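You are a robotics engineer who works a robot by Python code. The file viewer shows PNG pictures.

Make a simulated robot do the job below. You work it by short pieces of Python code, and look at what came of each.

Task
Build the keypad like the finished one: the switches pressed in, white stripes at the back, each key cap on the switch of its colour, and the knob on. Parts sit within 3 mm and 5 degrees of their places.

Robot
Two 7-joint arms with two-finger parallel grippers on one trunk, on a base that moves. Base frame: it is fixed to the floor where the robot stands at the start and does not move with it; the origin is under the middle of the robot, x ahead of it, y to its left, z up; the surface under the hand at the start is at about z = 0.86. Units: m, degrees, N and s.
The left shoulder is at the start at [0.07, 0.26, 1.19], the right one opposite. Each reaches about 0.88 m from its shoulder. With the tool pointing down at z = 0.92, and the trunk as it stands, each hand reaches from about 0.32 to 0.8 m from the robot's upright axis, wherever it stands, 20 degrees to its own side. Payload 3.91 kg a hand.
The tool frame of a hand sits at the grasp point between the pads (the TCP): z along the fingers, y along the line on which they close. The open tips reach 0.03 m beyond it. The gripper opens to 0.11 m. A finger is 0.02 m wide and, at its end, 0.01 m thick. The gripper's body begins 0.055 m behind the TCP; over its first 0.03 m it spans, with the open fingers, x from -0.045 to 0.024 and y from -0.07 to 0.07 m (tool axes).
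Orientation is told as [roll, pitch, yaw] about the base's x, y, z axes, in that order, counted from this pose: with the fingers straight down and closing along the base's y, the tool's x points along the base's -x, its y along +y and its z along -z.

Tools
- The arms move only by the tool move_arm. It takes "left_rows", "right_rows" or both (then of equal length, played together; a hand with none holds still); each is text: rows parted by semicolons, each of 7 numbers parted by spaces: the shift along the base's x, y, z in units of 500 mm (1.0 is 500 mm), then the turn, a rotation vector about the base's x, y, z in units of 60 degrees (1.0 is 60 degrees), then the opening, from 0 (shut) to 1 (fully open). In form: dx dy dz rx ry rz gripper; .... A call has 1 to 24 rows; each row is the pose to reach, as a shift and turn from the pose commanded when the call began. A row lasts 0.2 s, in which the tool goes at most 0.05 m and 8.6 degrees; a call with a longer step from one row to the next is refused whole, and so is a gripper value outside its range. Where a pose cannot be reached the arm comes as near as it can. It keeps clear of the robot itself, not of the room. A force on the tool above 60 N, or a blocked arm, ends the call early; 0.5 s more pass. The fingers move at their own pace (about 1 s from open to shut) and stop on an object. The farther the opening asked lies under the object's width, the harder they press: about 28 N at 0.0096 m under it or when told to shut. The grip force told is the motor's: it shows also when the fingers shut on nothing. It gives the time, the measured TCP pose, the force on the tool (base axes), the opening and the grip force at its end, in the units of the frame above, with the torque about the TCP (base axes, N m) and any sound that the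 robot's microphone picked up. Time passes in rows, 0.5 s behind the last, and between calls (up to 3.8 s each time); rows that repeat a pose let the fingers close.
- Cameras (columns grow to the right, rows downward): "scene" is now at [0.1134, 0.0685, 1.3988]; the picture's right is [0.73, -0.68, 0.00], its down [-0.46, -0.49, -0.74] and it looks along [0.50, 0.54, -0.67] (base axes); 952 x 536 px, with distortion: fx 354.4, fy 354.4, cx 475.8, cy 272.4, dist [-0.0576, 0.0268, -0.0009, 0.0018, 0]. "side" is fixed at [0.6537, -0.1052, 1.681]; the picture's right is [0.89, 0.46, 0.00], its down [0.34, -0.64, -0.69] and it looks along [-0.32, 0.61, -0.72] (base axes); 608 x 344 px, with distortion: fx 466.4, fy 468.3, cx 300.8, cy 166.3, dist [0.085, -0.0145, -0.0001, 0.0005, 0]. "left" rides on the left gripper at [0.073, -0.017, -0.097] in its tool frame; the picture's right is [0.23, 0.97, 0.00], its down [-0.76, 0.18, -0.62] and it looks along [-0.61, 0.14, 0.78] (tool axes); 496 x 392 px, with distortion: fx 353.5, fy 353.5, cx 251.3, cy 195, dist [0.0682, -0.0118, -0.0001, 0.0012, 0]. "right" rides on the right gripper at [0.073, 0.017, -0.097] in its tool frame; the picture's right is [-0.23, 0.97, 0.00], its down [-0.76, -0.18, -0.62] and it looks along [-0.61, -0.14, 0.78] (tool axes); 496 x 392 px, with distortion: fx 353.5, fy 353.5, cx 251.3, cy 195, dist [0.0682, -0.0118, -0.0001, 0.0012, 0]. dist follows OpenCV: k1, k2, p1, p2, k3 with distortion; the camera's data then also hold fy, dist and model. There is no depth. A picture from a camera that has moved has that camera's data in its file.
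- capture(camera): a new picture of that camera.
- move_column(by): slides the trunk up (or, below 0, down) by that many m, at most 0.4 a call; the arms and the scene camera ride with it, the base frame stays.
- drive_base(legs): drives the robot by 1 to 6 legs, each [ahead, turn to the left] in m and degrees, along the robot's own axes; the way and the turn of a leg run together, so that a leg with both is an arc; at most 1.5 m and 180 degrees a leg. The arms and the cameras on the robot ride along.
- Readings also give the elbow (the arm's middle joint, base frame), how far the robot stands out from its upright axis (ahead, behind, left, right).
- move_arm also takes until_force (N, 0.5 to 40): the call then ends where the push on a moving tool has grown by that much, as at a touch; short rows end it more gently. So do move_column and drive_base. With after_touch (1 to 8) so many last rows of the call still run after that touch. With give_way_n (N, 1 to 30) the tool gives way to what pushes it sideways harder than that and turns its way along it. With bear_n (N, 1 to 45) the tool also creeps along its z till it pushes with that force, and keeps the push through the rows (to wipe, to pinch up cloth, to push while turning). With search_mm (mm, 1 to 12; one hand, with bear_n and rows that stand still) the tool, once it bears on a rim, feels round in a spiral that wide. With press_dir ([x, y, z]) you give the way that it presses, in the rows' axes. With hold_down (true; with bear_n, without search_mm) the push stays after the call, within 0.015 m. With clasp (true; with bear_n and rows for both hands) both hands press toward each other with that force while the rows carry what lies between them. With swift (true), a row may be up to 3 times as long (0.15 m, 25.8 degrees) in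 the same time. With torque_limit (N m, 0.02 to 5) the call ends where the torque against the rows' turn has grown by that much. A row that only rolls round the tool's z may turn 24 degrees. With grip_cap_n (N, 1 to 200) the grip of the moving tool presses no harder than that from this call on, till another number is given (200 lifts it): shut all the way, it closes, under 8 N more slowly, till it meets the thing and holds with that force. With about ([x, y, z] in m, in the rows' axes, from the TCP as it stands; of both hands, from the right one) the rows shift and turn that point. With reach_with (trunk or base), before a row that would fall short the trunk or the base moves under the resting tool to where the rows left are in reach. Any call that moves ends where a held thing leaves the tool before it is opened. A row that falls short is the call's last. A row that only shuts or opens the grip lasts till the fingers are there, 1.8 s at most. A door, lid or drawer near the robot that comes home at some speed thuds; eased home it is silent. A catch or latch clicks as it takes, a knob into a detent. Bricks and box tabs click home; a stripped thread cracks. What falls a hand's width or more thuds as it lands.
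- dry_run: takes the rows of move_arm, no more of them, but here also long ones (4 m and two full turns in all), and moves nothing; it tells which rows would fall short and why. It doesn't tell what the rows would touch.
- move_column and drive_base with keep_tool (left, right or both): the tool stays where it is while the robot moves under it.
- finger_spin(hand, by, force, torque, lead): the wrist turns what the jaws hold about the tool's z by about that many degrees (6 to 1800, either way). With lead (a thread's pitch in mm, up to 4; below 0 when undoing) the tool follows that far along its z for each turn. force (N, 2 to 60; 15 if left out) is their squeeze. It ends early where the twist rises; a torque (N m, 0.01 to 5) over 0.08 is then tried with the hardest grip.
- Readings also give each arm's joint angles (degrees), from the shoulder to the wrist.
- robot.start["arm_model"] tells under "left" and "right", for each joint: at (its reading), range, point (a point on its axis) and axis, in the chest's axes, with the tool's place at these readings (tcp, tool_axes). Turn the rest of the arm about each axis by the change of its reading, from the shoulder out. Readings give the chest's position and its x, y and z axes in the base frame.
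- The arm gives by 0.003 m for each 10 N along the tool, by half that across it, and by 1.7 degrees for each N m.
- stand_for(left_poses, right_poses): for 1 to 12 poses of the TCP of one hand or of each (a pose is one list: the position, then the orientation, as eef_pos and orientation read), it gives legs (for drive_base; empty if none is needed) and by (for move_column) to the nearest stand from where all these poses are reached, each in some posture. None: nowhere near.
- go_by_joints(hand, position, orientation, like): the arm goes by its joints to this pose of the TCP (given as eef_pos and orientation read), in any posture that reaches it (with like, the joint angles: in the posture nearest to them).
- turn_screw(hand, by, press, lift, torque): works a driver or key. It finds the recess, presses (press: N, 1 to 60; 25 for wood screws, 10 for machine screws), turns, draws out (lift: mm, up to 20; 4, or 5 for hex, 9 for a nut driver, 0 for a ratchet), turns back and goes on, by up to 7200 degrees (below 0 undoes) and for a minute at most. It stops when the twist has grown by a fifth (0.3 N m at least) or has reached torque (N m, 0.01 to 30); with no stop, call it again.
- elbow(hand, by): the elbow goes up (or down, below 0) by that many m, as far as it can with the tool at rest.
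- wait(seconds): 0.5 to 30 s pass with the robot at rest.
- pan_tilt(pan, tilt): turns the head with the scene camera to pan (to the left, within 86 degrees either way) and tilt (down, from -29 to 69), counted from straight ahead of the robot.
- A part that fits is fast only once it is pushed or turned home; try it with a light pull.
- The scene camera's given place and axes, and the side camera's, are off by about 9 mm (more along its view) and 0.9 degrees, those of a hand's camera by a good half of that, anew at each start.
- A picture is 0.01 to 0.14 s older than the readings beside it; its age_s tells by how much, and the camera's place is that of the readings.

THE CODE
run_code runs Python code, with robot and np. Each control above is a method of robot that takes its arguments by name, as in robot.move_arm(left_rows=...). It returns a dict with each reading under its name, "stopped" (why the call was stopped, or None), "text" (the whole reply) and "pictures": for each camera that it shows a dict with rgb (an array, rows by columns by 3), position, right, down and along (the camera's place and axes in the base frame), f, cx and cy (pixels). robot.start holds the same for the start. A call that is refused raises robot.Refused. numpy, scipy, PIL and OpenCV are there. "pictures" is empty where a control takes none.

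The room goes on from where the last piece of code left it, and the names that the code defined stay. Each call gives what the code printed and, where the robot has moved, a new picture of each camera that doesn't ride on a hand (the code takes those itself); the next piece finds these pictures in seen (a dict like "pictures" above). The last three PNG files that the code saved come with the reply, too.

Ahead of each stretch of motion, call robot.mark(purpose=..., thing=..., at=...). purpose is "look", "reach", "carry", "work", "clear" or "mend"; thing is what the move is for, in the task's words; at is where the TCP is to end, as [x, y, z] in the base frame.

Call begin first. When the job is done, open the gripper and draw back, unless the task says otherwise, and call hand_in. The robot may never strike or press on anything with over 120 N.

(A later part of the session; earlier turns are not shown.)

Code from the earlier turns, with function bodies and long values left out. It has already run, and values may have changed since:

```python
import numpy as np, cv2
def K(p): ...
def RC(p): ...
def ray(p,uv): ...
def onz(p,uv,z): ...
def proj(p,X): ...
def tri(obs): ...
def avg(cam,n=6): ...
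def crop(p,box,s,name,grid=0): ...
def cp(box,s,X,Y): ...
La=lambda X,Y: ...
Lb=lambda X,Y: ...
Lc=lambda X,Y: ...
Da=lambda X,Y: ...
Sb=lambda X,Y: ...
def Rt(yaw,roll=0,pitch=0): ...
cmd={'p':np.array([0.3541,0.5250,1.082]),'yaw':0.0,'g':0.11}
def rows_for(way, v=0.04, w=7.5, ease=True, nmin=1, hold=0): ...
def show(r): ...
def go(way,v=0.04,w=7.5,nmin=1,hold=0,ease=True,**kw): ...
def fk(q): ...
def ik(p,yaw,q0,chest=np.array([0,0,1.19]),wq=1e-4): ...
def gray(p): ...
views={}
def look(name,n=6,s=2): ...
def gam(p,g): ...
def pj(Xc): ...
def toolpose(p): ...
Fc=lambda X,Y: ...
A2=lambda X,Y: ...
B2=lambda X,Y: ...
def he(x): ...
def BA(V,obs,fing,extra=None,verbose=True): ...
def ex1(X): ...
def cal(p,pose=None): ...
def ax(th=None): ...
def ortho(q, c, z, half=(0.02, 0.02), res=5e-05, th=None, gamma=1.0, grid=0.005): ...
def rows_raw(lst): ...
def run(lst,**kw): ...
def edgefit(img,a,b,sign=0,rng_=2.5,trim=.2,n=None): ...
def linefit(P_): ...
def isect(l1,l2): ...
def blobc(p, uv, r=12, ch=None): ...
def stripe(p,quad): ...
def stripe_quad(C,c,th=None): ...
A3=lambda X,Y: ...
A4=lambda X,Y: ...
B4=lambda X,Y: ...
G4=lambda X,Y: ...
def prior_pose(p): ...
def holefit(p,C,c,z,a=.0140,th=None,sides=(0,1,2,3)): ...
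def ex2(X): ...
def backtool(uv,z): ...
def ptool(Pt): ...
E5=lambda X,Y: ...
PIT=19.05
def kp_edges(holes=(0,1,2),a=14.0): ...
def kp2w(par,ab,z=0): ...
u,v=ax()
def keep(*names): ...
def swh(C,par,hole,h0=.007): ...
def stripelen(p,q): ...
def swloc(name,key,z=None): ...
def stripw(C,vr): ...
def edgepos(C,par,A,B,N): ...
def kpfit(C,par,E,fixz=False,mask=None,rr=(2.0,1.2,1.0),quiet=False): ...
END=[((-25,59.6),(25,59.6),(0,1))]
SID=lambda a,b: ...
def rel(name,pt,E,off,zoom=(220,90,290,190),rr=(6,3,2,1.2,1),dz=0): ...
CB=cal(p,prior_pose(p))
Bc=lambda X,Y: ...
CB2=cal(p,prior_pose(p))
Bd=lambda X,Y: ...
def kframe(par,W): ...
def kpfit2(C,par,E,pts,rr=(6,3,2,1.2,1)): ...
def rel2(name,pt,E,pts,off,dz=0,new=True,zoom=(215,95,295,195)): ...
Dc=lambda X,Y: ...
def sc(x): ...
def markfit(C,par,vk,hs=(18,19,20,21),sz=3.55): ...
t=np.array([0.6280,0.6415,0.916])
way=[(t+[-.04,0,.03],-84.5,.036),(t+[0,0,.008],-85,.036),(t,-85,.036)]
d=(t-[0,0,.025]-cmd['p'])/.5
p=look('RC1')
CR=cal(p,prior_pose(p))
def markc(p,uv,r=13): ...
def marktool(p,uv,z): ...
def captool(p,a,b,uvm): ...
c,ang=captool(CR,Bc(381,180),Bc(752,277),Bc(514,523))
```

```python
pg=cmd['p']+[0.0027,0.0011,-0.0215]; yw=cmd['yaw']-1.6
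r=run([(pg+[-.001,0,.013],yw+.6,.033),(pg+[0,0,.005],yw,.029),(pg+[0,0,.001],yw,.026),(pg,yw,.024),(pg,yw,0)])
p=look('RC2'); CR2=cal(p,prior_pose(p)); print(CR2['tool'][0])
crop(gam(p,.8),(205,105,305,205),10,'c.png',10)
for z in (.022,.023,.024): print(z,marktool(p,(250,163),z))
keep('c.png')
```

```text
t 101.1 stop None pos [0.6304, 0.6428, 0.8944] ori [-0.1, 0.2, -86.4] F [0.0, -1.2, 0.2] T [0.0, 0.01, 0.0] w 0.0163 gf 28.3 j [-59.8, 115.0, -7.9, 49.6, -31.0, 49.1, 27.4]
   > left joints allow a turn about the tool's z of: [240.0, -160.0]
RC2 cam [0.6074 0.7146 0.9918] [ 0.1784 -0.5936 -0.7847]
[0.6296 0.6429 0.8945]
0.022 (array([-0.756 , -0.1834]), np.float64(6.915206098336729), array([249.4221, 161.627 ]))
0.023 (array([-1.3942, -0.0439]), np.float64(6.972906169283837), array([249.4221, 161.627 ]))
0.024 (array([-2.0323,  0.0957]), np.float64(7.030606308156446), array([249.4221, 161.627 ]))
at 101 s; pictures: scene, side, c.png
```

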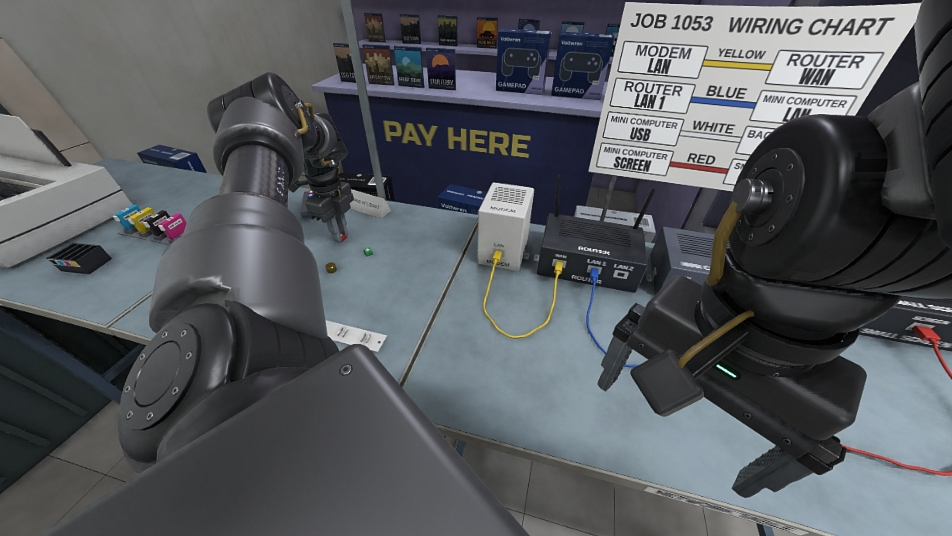

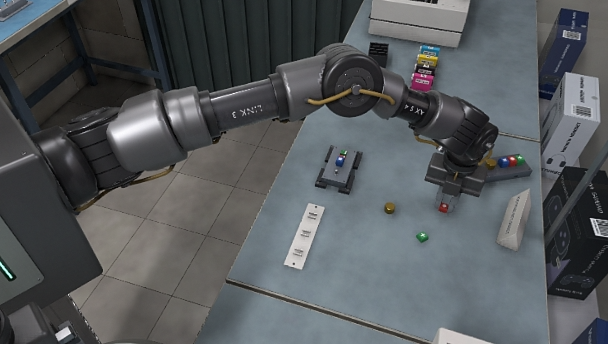

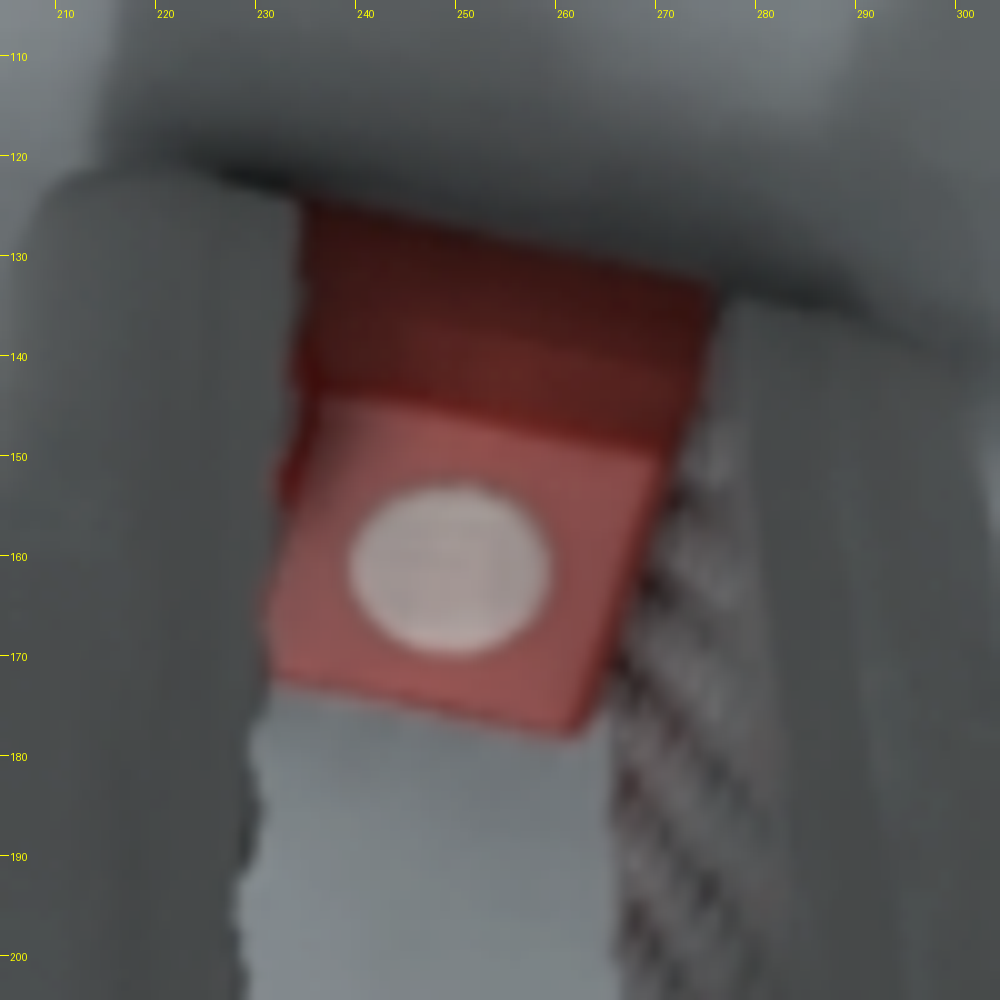

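```python
offR=np.array([-.0019,0.0001,.036])
KP=np.r_[0.3752,0.6387,0.8810,9.76]
h=kp2w(KP,[0,PIT])[0]
robot.mark(purpose='carry',thing='red key cap',at=[h[0],h[1]+.002,0.923])
cmd['p']=np.array([0.6302,0.6428,0.8943]);cmd['yaw']=-86.45
p0=cmd['p'].copy(); t=np.r_[h[:2]-offR[0]*v[:2]+0.0005*v[:2],0.9400]
r=go([(p0+[0,0,.022],-86.4,0),(p0+[-.04,.004,.052],-85.5,0),(t+[.04,0,.016],-80.8,0),(t+[0,0,.005],-80.25,0),(t,-80.25,0)],v=0.04,hold=2)
ERC=SID(30,40)+END
C,par,d=rel2('RC3',[0,PIT],ERC,(2,),offR)
def capext(p,a,b,c,d_,ztop):
    m=p['rgb'].astype(float)
    x1=np.median([backtool(q,ztop+.012)[0] for q in edgefit(m,a,b,0,2,.2)]); x2=np.median([backtool(q,ztop)[0] for q in edgefit(m,c,d_,0,2,.2)])
    return x1*1e3,x2*1e3,(x1-x2)*1e3
for nm in ['B2','B3','B5','B7','B8']: print(nm,capext(views[nm],Bd(303,210),Bd(712,300),Bd(270,692),Bd(580,758),.023))
for nm in ['RC2','RC3']: print(nm,capext(views[nm],Bd(303,198),Bd(722,287),Bd(270,678),Bd(580,742),.023))
```

```text
t 103.7 stop None pos [0.3702, 0.6621, 0.9396] ori [0.3, 0.1, -80.1] F [-0.2, 0.3, -0.1] T [-0.03, -0.05, 0.01] w 0.0163 gf 27.7 j [23.0, 124.6, -82.4, 98.2, -32.2, 24.5, 21.9]
RC3 cam [0.3407 0.7283 1.0373] [ 0.2467 -0.5716 -0.7826]
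kpfit2 [0.3746 0.6385 0.8813 9.7318] mad 0.033 pts [0.0424] [-0.2945]
target - part (mm) xyz [  0.4923  -1.7348 -22.6413] u,v 0.19 -1.79 dyaw -0.15 pose [0.3703 0.6608 0.94  ] [  0.26   0.07 -80.11]
B2 (np.float64(6.767820671497907), np.float64(-9.360055567834536), np.float64(16.12787623933244))
B3 (np.float64(7.165881857488787), np.float64(-9.116296769029725), np.float64(16.282178626518512))
B5 (np.float64(7.189171890858353), np.float64(-9.122670153714402), np.float64(16.311842044572757))
B7 (np.float64(7.1746034038903534), np.float64(-9.196546875877939), np.float64(16.371150279768294))
B8 (np.float64(6.953740245109044), np.float64(-9.4659542828847), np.float64(16.419694527993745))
RC2 (np.float64(7.626796548364435), np.float64(-8.369517673678134), np.float64(15.99631422204257))
RC3 (np.float64(7.640388842995158), np.float64(-8.237258162411567), np.float64(15.877647005406725))
at 104 s; pictures: scene, side, a.png, b.png, c.png
```

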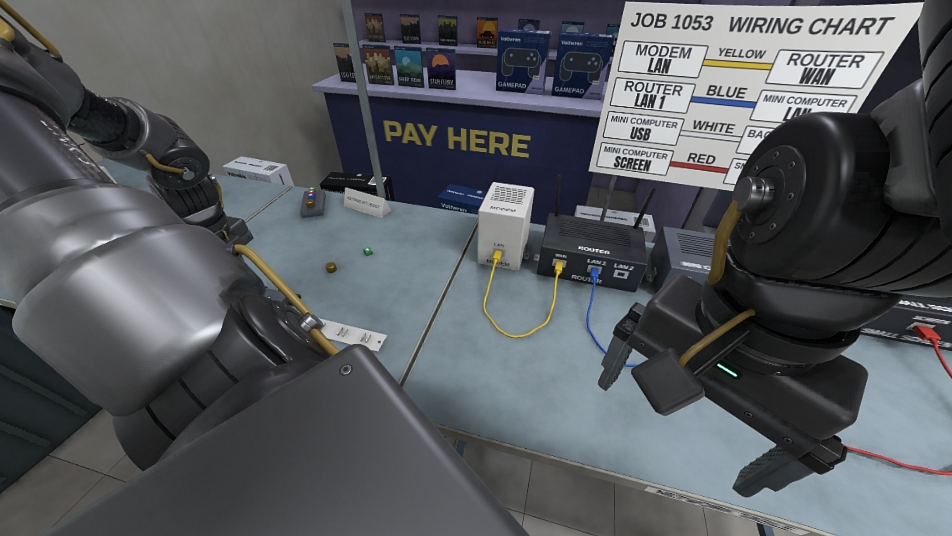

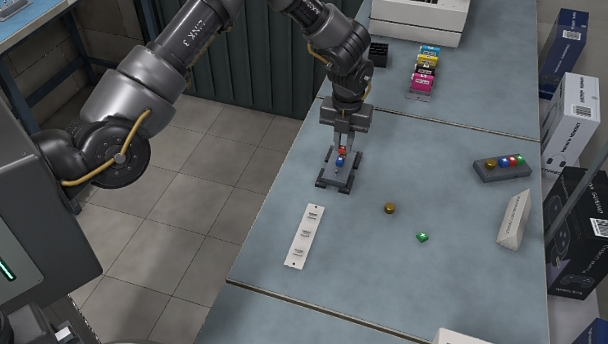

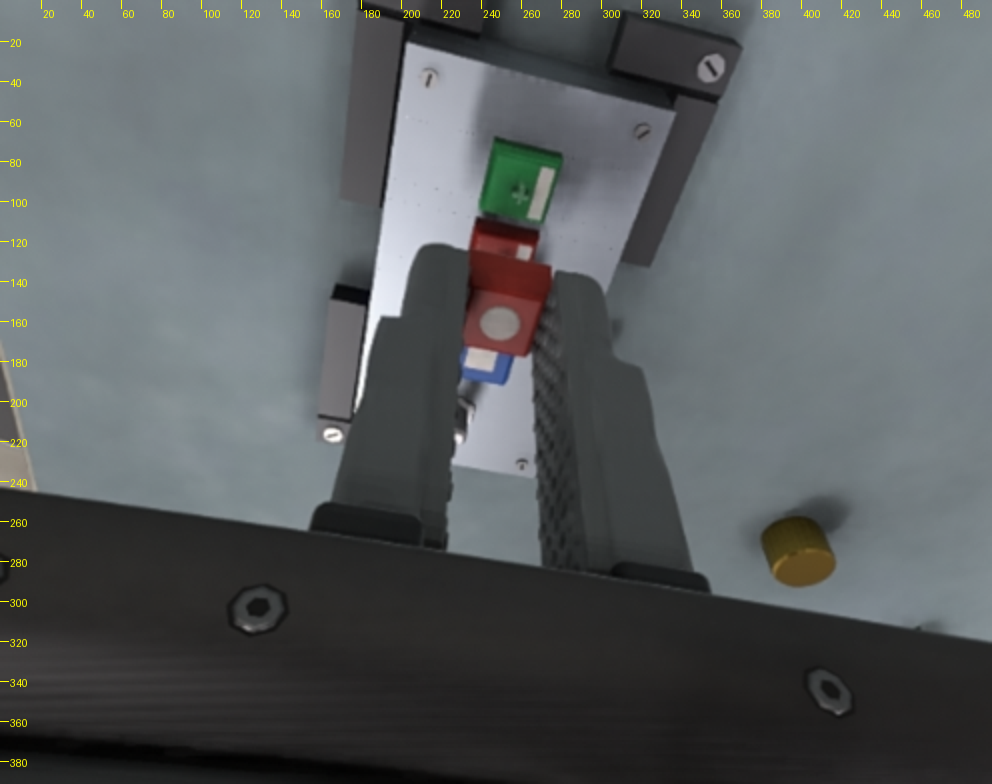

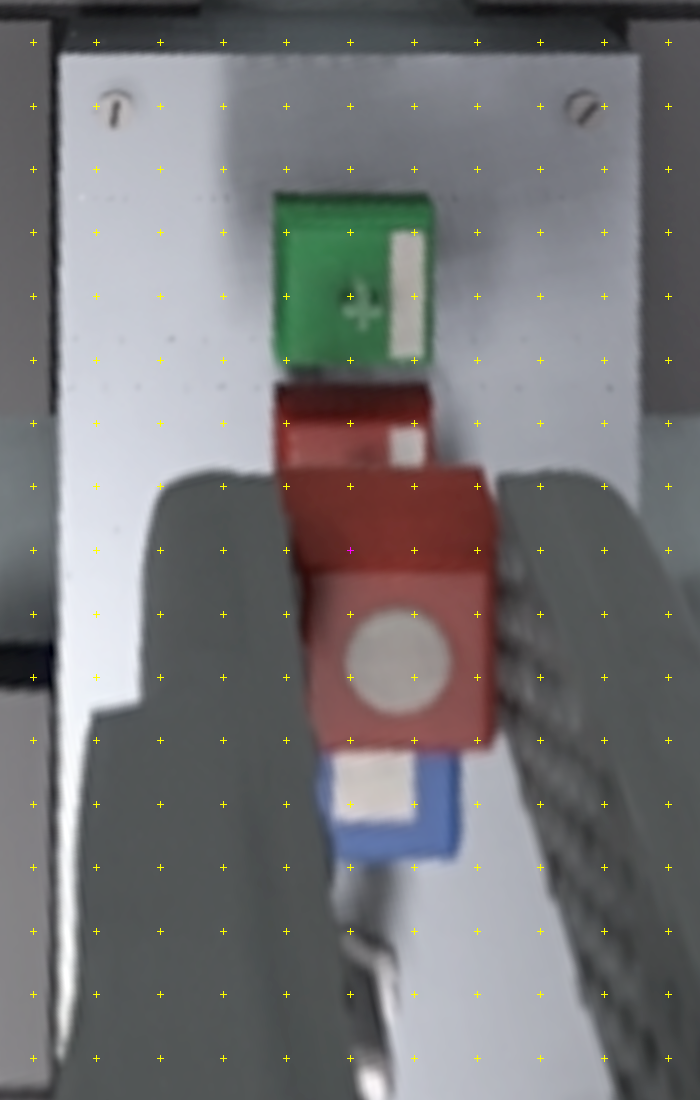

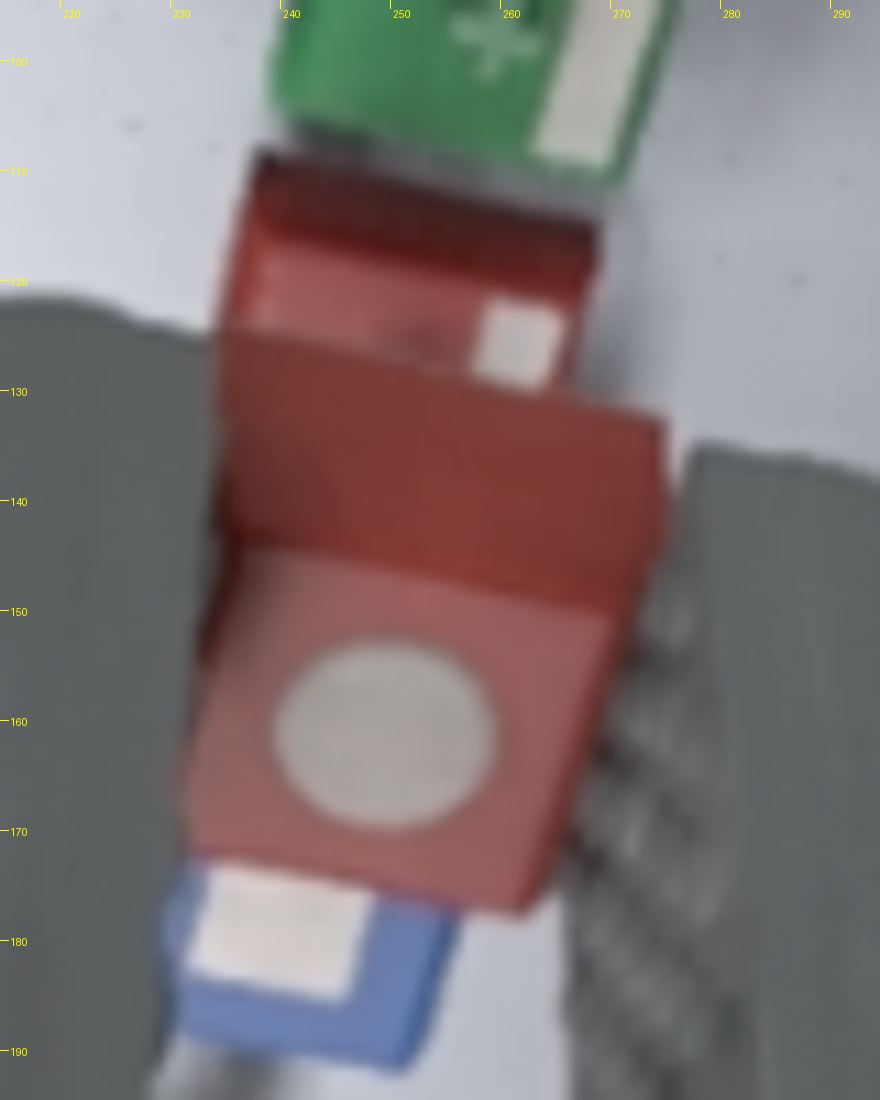

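```python
offR=np.array([-.00215,0.0001,.0363])
p0=cmd['p'].copy(); d=np.array([.00035,-.0012,0])
r=run([(p0+d*.6-[0,0,.003],-80.3,0),(p0+d-[0,0,.0075],-80.3,0),(p0+d-[0,0,.0105],-80.3,0),(p0+d-[0,0,.011],-80.3,0)])
C,par,d=rel2('RC4',[0,PIT],ERC,(2,),offR)
keep('c.png')
```

```text
t 104.7 stop None pos [0.3719, 0.6604, 0.9283] ori [0.3, 0.1, -80.1] F [-0.7, 0.0, 0.1] T [-0.02, 0.0, -0.01] w 0.0163 gf 28.5 j [23.4, 123.4, -83.1, 98.2, -31.8, 23.3, 22.2]
   > left joints allow a turn about the tool's z of: [220.0, -160.0]
RC4 cam [0.3428 0.7276 1.0254] [ 0.2463 -0.5731 -0.7816]
kpfit2 [0.3751 0.6393 0.8811 9.7135] mad 0.03 pts [0.0371] [-0.2513]
target - part (mm) xyz [ -0.9045   0.6674 -10.9833] u,v -0.78 0.81 dyaw -0.11 pose [0.3721 0.6595 0.9284] [  0.29   0.03 -80.18]
at 105 s; pictures: scene, side, c.png
```

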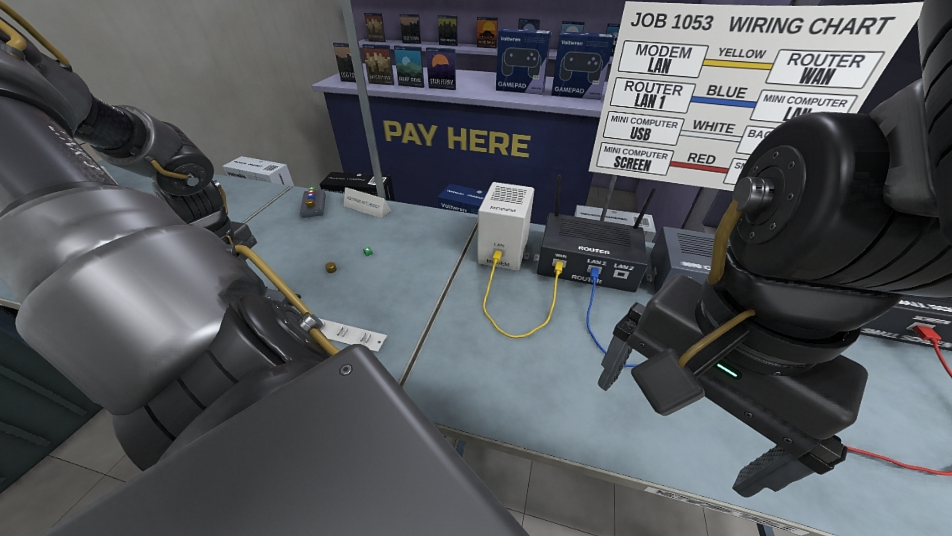

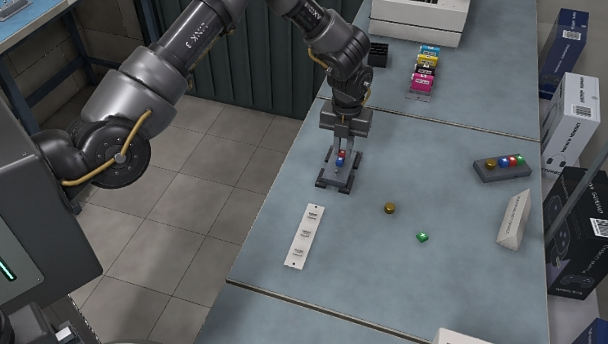

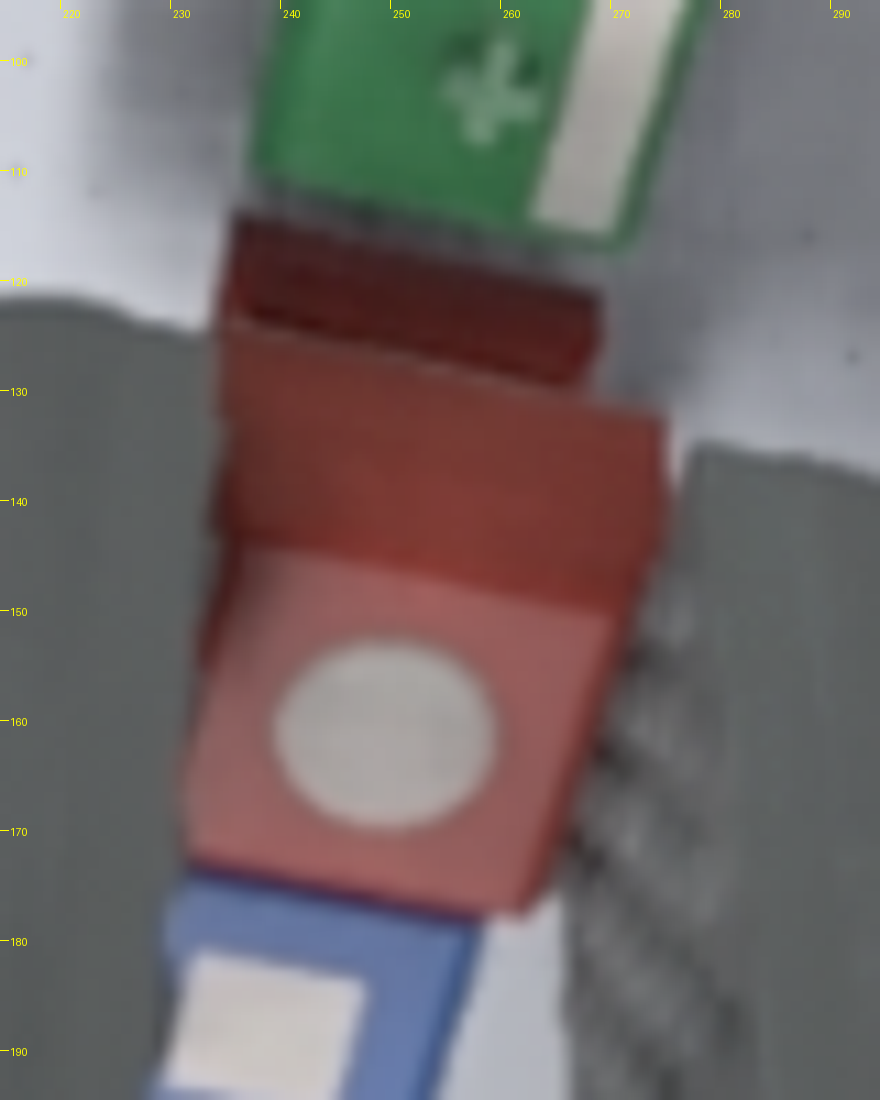

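```python
robot.mark(purpose='work',thing='press the red key cap on',at=[0.3712,0.660,0.9235])
p0=cmd['p'].copy(); d=np.array([-.0007,.0006,0])
r=run([(p0+d-[0,0,z*1e-3],-80.3,0) for z in (.2,1.2,2.4,3.4,4.4)])
C,par,d=rel2('RC5',[0,PIT],ERC,(2,),offR)
keep('c.png')
```

```text
t 106.2 stop None pos [0.3719, 0.6604, 0.9236] ori [0.2, 0.0, -80.1] F [0.5, 0.1, 0.0] T [-0.01, 0.02, 0.0] w 0.0163 gf 28.5 j [23.6, 122.9, -83.6, 98.1, -31.4, 22.9, 22.2]
   > left joints allow a turn about the tool's z of: [220.0, -160.0]
RC5 cam [0.3416 0.7281 1.0214] [ 0.2464 -0.5715 -0.7827]
kpfit2 [0.3753 0.6395 0.8809 9.7414] mad 0.029 pts [0.0464] [-0.2103]
target - part (mm) xyz [-0.1303  0.5067 -6.8257] u,v -0.04 0.52 dyaw -0.09 pose [0.3715 0.6598 0.924 ] [  0.25   0.03 -80.17]
at 106 s; pictures: scene, side, c.png
```

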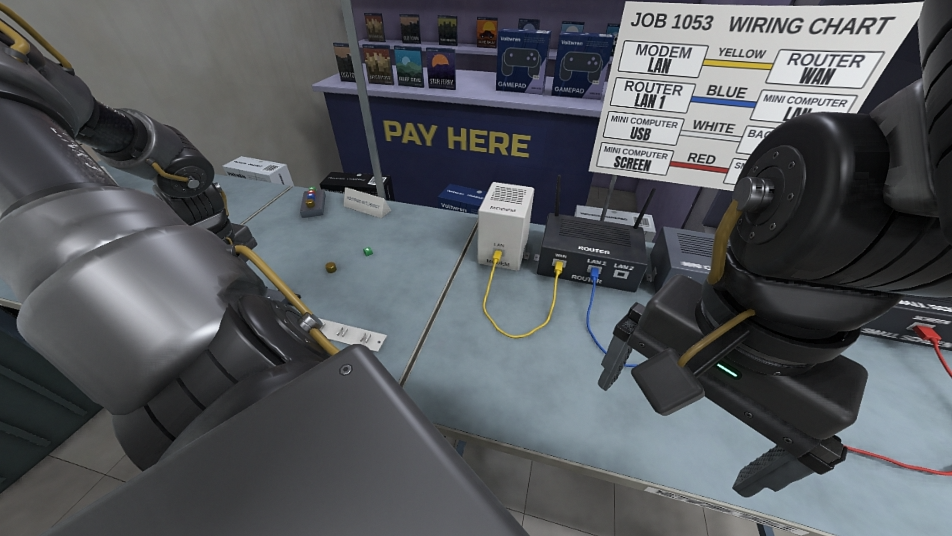

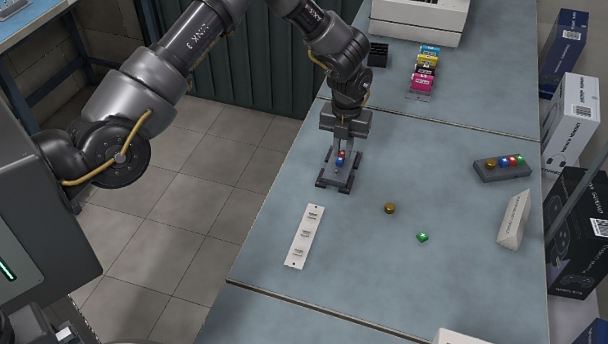

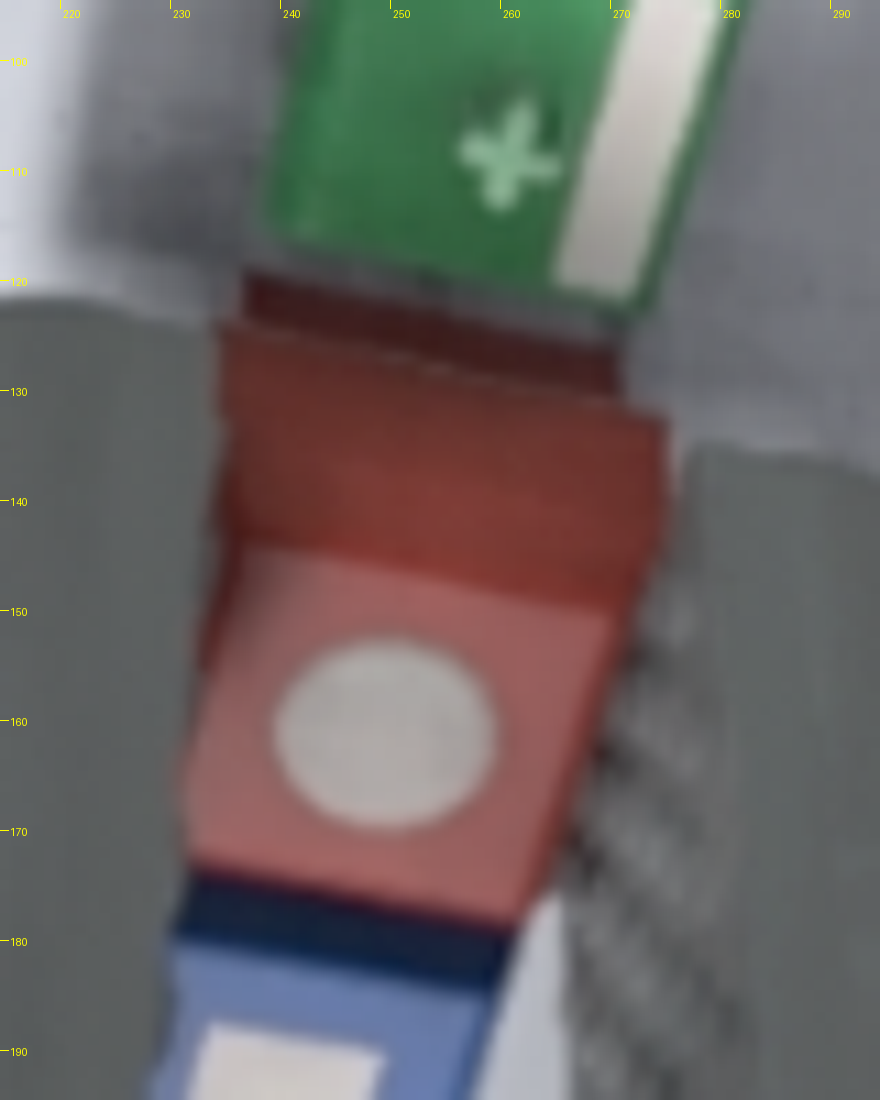

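```python
r=run([(cmd['p'],-80.3,0)]*5,bear_n=22)
C,par,d=rel2('RC6',[0,PIT],ERC,(2,),offR)
pts=markc(C,(250,161)); 
for h in (17,18,19,20): print(h,kframe(par,onz(C,pts.mean(0),par[2]+h*1e-3))-[0,PIT,0])
keep('c.png')
```

```text
t 107.4 stop None pos [0.3709, 0.6587, 0.9231] ori [0.6, 0.4, -80.0] F [0.9, -0.4, 20.3] T [-0.05, 0.03, 0.01] w 0.0163 gf 27.9 j [23.8, 122.4, -84.0, 97.8, -31.1, 22.4, 22.2]
   > left_mean force: [-0.11, -0.52, 14.3]
   > left joints allow a turn about the tool's z of: [220.0, -160.0]
   > heard: snap
RC6 cam [0.3406 0.727  1.0193] [ 0.251  -0.5667 -0.7848]
kpfit2 [0.3747 0.6389 0.881  9.7377] mad 0.031 pts [0.0516] [-0.1286]
target - part (mm) xyz [-0.1954  0.799  -5.2969] u,v -0.06 0.82 dyaw -0.17 pose [0.3708 0.6587 0.9226] [  0.62   0.37 -80.09]
17 [ 0.0417 -0.9665 17.    ]
18 [-0.1104 -0.3385 18.    ]
19 [-0.2625  0.2896 19.    ]
20 [-0.4146  0.9176 20.    ]
at 107 s; pictures: scene, side, c.png
```

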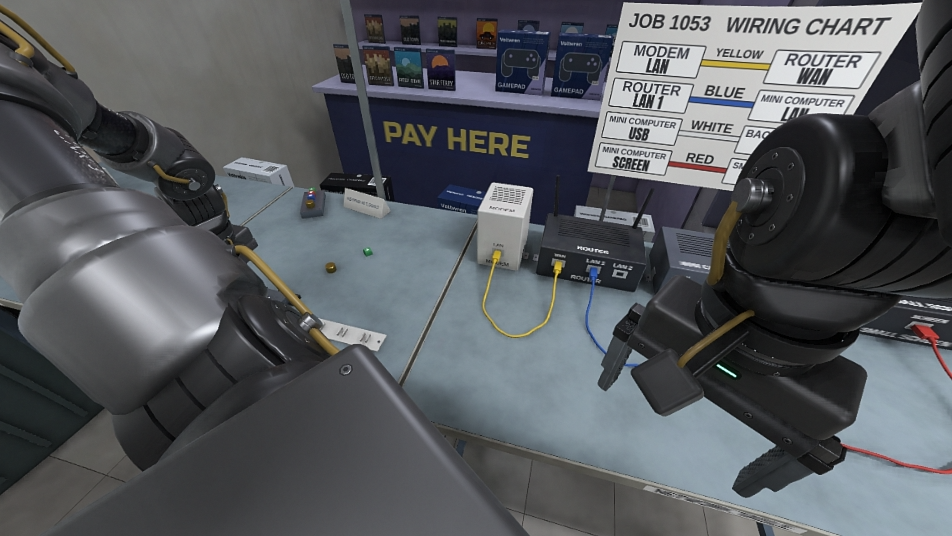

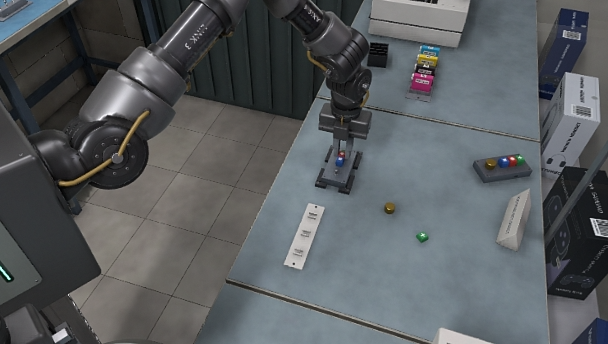

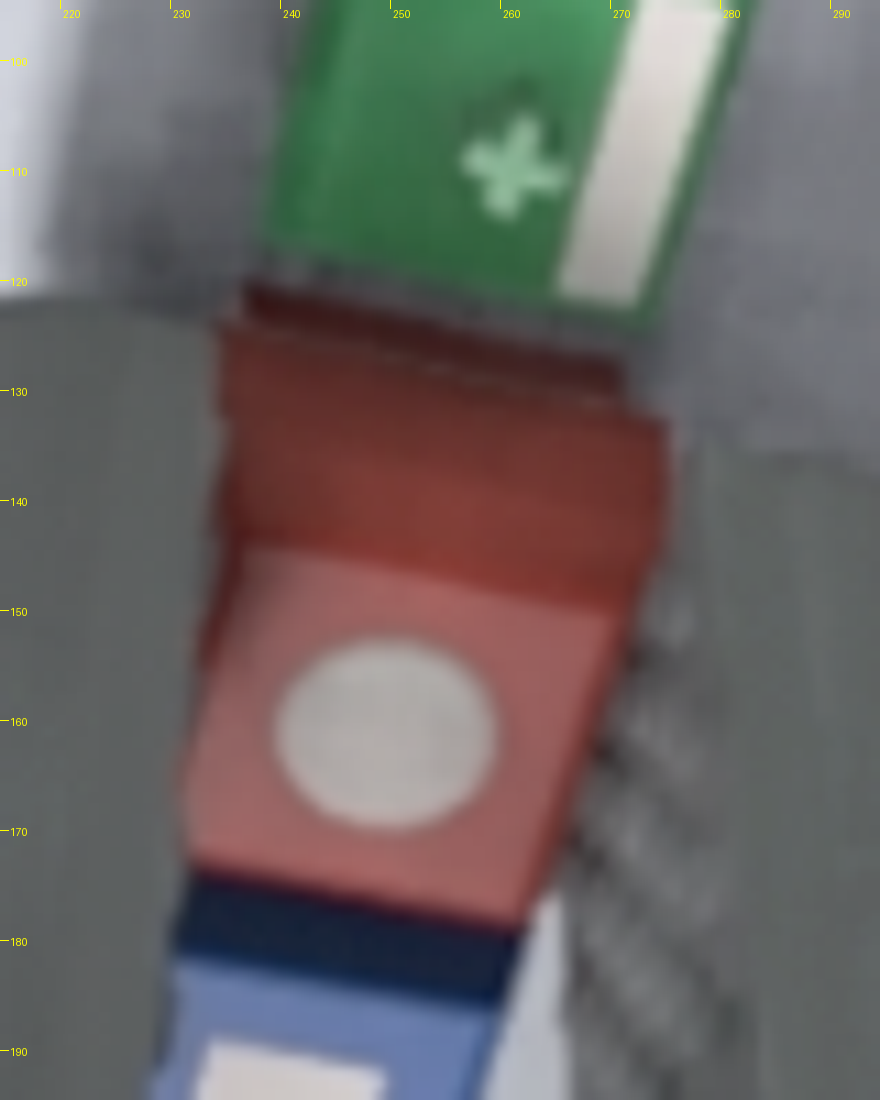

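```python
robot.mark(purpose='clear',thing='red key cap',at=[0.371,0.659,0.95])
r=run([(cmd['p'],-80.3,0)]*3,bear_n=1)
cmd['p']=np.array([0.3713,0.6594,0.9222]);cmd['yaw']=-80.25
p0=cmd['p'].copy()
r=run([(p0+[0,0,.0005],-80.25,.028)])
robot.mark(purpose='reach',thing='green key cap',at=[0.611,0.542,0.893])
t=np.array([0.6113,0.5418,0.916])
way=[(p0+[0,0,.018],-80.25,.031),(p0+[.03,-.015,.036],-75,.034),(t+[-.035,.018,.028],-40,.038),(t+[0,0,.008],-36,.038),(t,-36,.038)]
dr=robot.dry_run(left_rows=rows_for(way))['text']; print(dr)
if 'every row' in dr:
    r=go(way,v=0.04,hold=1)
    p=look('GC1'); CG=cal(p,prior_pose(p)); print(CG['tool'][0])
    crop(gam(p,.8),(205,85,305,185),10,'c.png',10)
```

```text
t 108.2 stop None pos [0.371, 0.6589, 0.9231] ori [0.3, -0.1, -80.1] F [0.2, -0.3, 2.5] T [-0.05, 0.03, 0.02] w 0.0163 gf 28.1 j [23.6, 122.7, -83.7, 98.0, -31.4, 22.8, 22.2]
   > left_mean force: [-0.07, -0.74, 10.58]
   > left joints allow a turn about the tool's z of: [220.0, -160.0]
t 109.0 stop None pos [0.3709, 0.6596, 0.9207] ori [0.0, 0.5, -80.1] F [-0.1, -0.3, 0.1] T [0.01, -0.01, 0.04] w 0.0286 gf 0.1 j [23.3, 122.6, -83.4, 98.3, -31.7, 22.2, 22.4]
   > left joints allow a turn about the tool's z of: [220.0, -160.0]
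every row is in reach
t 111.5 stop None pos [0.611, 0.5412, 0.9167] ori [0.1, 0.0, -35.8] F [-0.1, -0.2, -0.5] T [0.04, 0.01, 0.03] w 0.0385 gf 0.1 j [-35.5, 110.6, -0.7, 76.0, -56.3, 24.8, 76.1]
GC1 cam [0.5424 0.5698 1.0126] [ 0.5758 -0.2402 -0.7815]
[0.6114 0.541  0.9162]
at 112 s; pictures: scene, side, a.png, c.png
```

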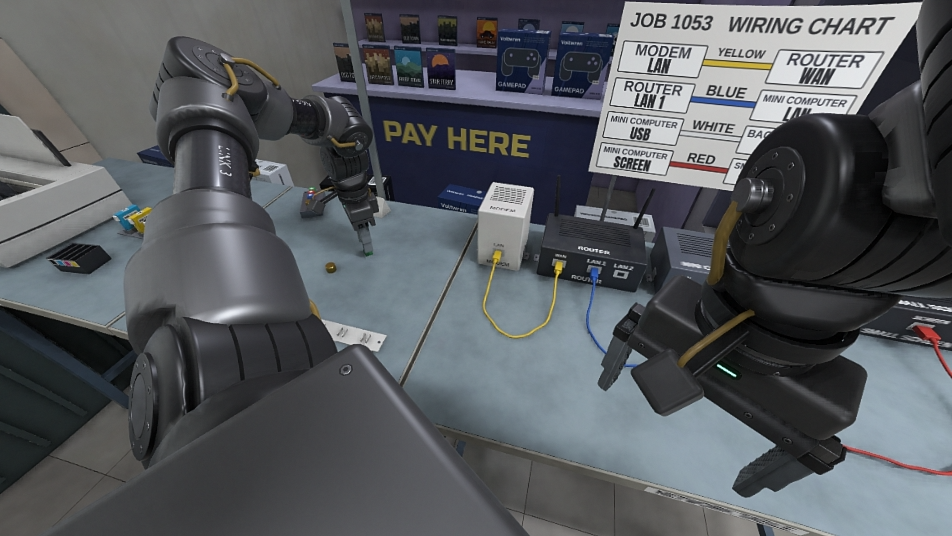

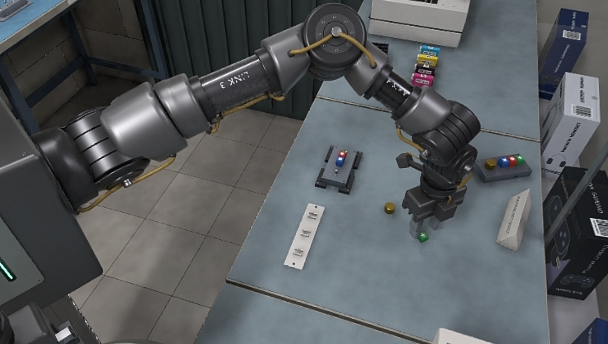

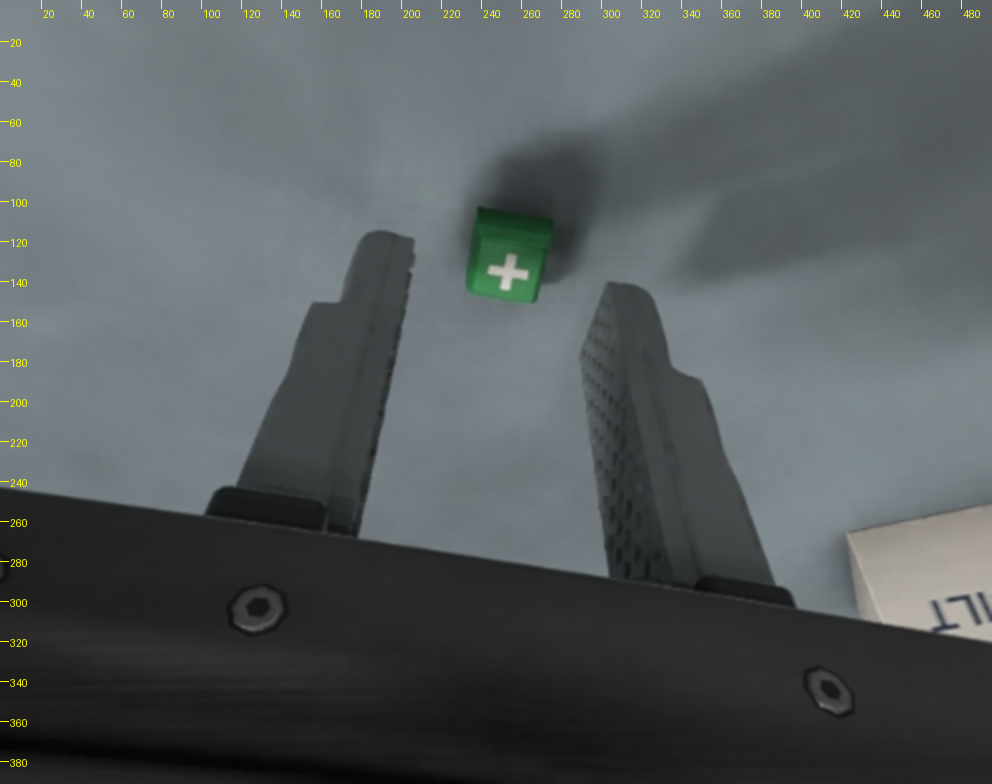

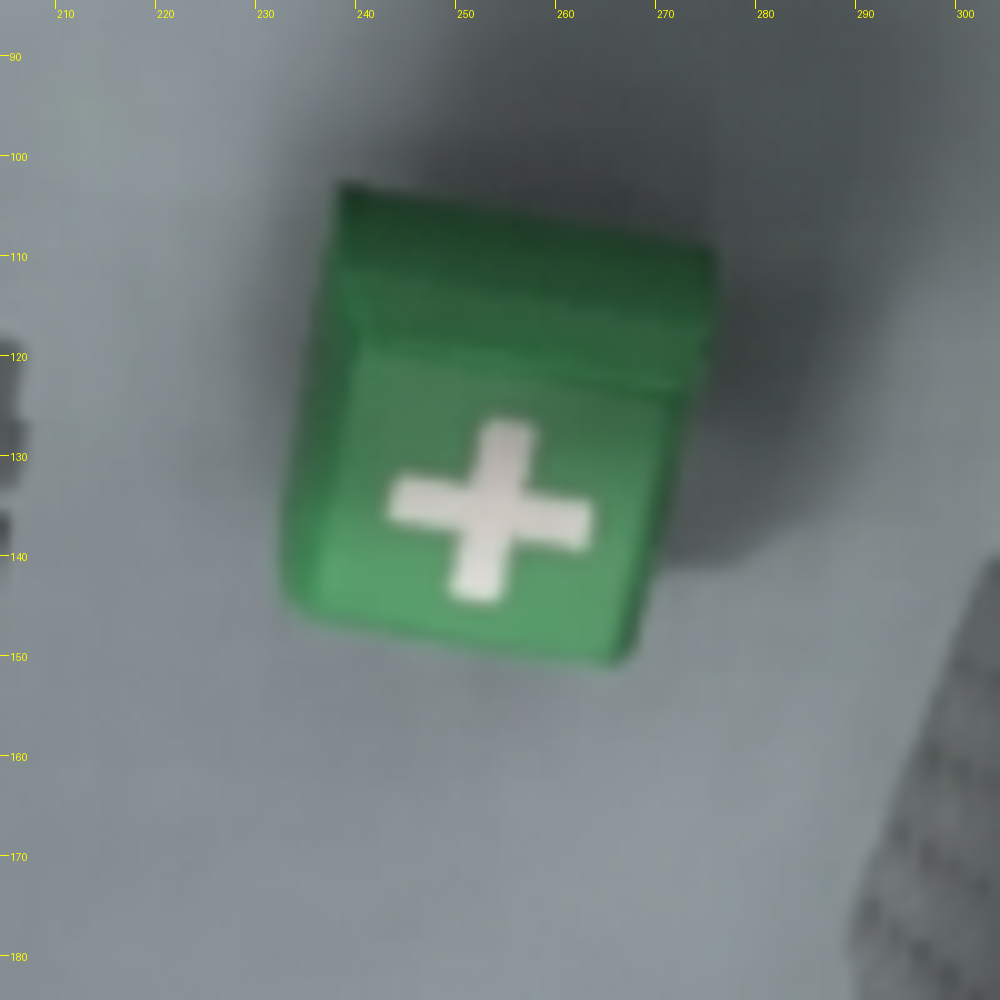

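```python
c,ang=captool(CG,Bc(338,180),Bc(719,246),Bc(491,511))
zb=CG['tool'][0][2]-.8585; zb=(zb+c[2])/2; mc,_,_=marktool(CG,Bc(491,511),zb-.012); print(zb,mc)
sh=CG['tool'][1]@np.r_[(mc[0]+2)*1e-3,mc[1]*1e-3,0]; print(sh*1e3)
assert abs(ang)<6 and np.linalg.norm(sh)<.005 and .054<zb<.061
pg=cmd['p']+[sh[0],sh[1],-(zb-.035)]; yw=cmd['yaw']+ang
r=run([(pg+[0,0,.013],yw-ang*.3,.034),(pg+[0,0,.005],yw,.029),(pg+[0,0,.001],yw,.026),(pg,yw,.024),(pg,yw,0)])
p=look('GC2'); CG2=cal(p,prior_pose(p)); print(CG2['tool'][0])
crop(gam(p,.8),(205,105,305,205),10,'c.png',10)
for z in (.022,.023,.024): print(z,marktool(p,(250,163),z))
keep('c.png')
```

```text
bottom z 0.05599999999999984 centre [-0.8218  1.6637 56.    ] angle 3.3365717860513464 mark (array([-0.9512,  1.5993]), np.float64(7.351996927662723), array([253.6747, 136.0485]))
0.05686428132965539 [-1.4184  1.7121]
[0.5335 1.7276 0.004 ]
t 113.4 stop None pos [0.6122, 0.5431, 0.896] ori [0.0, 0.0, -32.6] F [-0.7, -0.7, 2.1] T [-0.02, 0.06, 0.02] w 0.0164 gf 28.0 j [-41.0, 109.9, 2.0, 74.6, -53.7, 24.6, 79.7]
   > left joints allow a turn about the tool's z of: [310.0, -100.0]
GC2 cam [0.5428 0.5672 0.993 ] [ 0.5861 -0.2076 -0.7831]
[0.6128 0.5426 0.896 ]
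0.022 (array([-1.3567, -0.5894]), np.float64(6.751465890943927), array([248.1769, 162.7965]))
0.023 (array([-1.9998, -0.4532]), np.float64(6.807799767127229), array([248.1769, 162.7965]))
0.024 (array([-2.643, -0.317]), np.float64(6.864133635858578), array([248.1769, 162.7965]))
at 113 s; pictures: scene, side, c.png
```

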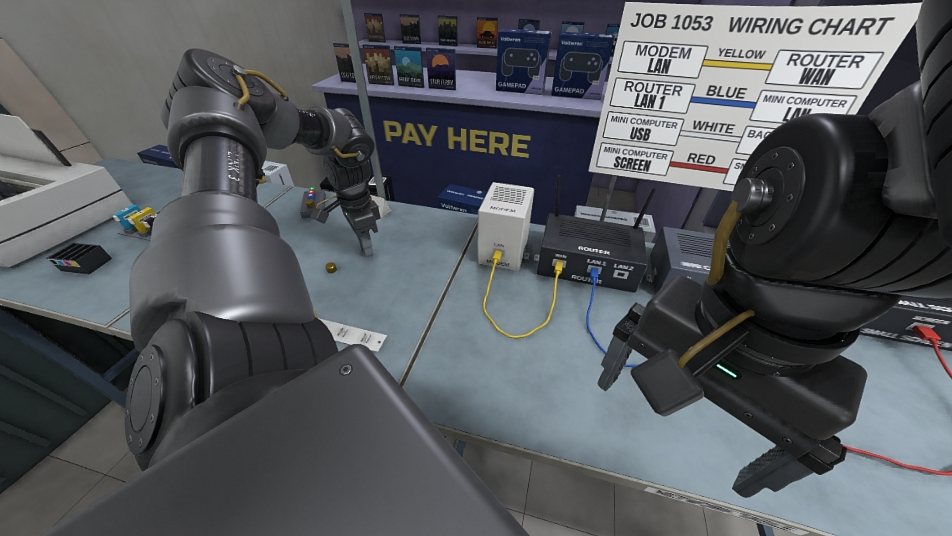

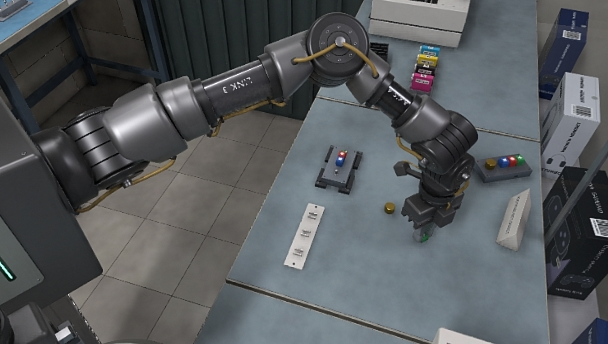

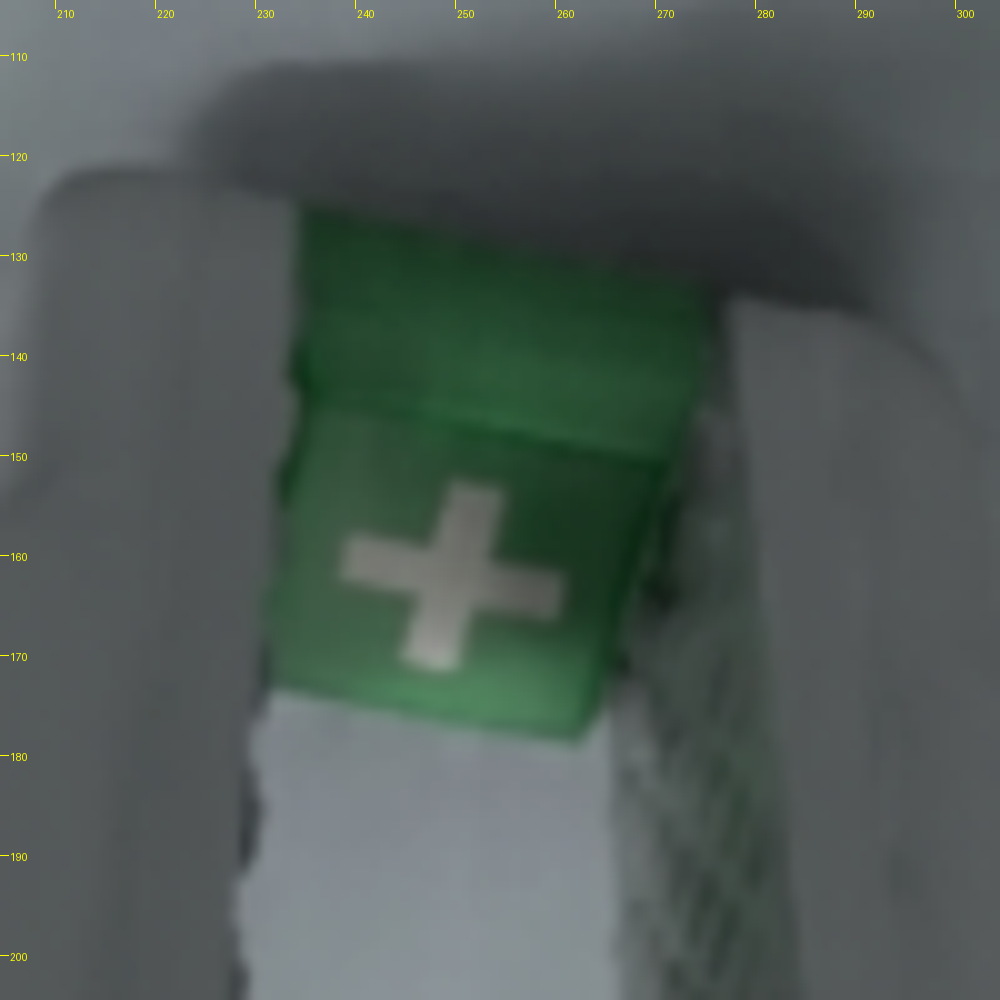

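```python
m_=backtool(Bd(452,576),.0234); print(m_*1e3); offG2=np.r_[m_[0],0.0001,.0354]
h=kp2w(KP,[0,2*PIT])[0]
robot.mark(purpose='carry',thing='green key cap',at=[h[0],h[1]+.002,0.923])
cmd['p']=np.array([0.6123,0.5431,0.8950]);cmd['yaw']=-32.65
p0=cmd['p'].copy(); t=np.r_[h[:2]-offG2[0]*v[:2]+0.0005*v[:2],0.9370]
r=go([(p0+[0,0,.022],-33,0),(p0+[-.035,.022,.052],-40,0),(t+[.035,-.008,.018],-76,0),(t+[0,0,.005],-80.25,0),(t,-80.25,0)],v=0.04,hold=2)
EGC=SID(38,48)+END
C,par,d=rel2('GC3',[0,2*PIT],EGC,(),offG2)
print(marktool(C,(250,162),.0234))
for nm in ['GC3']: print(nm,capext(views[nm],Bd(303,203),Bd(712,292),Bd(270,688),Bd(580,748),.023))
```

```text
[-1.7823  0.16   23.4   ]
t 116.1 stop None pos [0.3686, 0.6778, 0.9354] ori [0.3, 0.1, -80.2] F [1.3, -1.5, 0.5] T [0.0, -0.02, 0.01] w 0.0164 gf 28.0 j [24.9, 123.3, -84.2, 94.4, -33.4, 26.0, 19.0]
GC3 cam [0.338  0.7473 1.033 ] [ 0.2437 -0.5718 -0.7834]
kpfit2 [0.3748 0.6386 0.8802 9.6928] mad 0.034 pts [] []
target - part (mm) xyz [ -0.0935  -0.2469 -20.1106] u,v -0.13 -0.23 dyaw -0.03 pose [0.3679 0.6781 0.9357] [  0.24   0.1  -80.28]
(array([-1.7929,  0.2307]), np.float64(7.4088759421741095), array([249.8807, 162.0066]))
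GC3 (np.float64(7.481883982843524), np.float64(-8.63448648668641), np.float64(16.116370469529933))
at 116 s; pictures: scene, side, a.png, b.png, c.png
```

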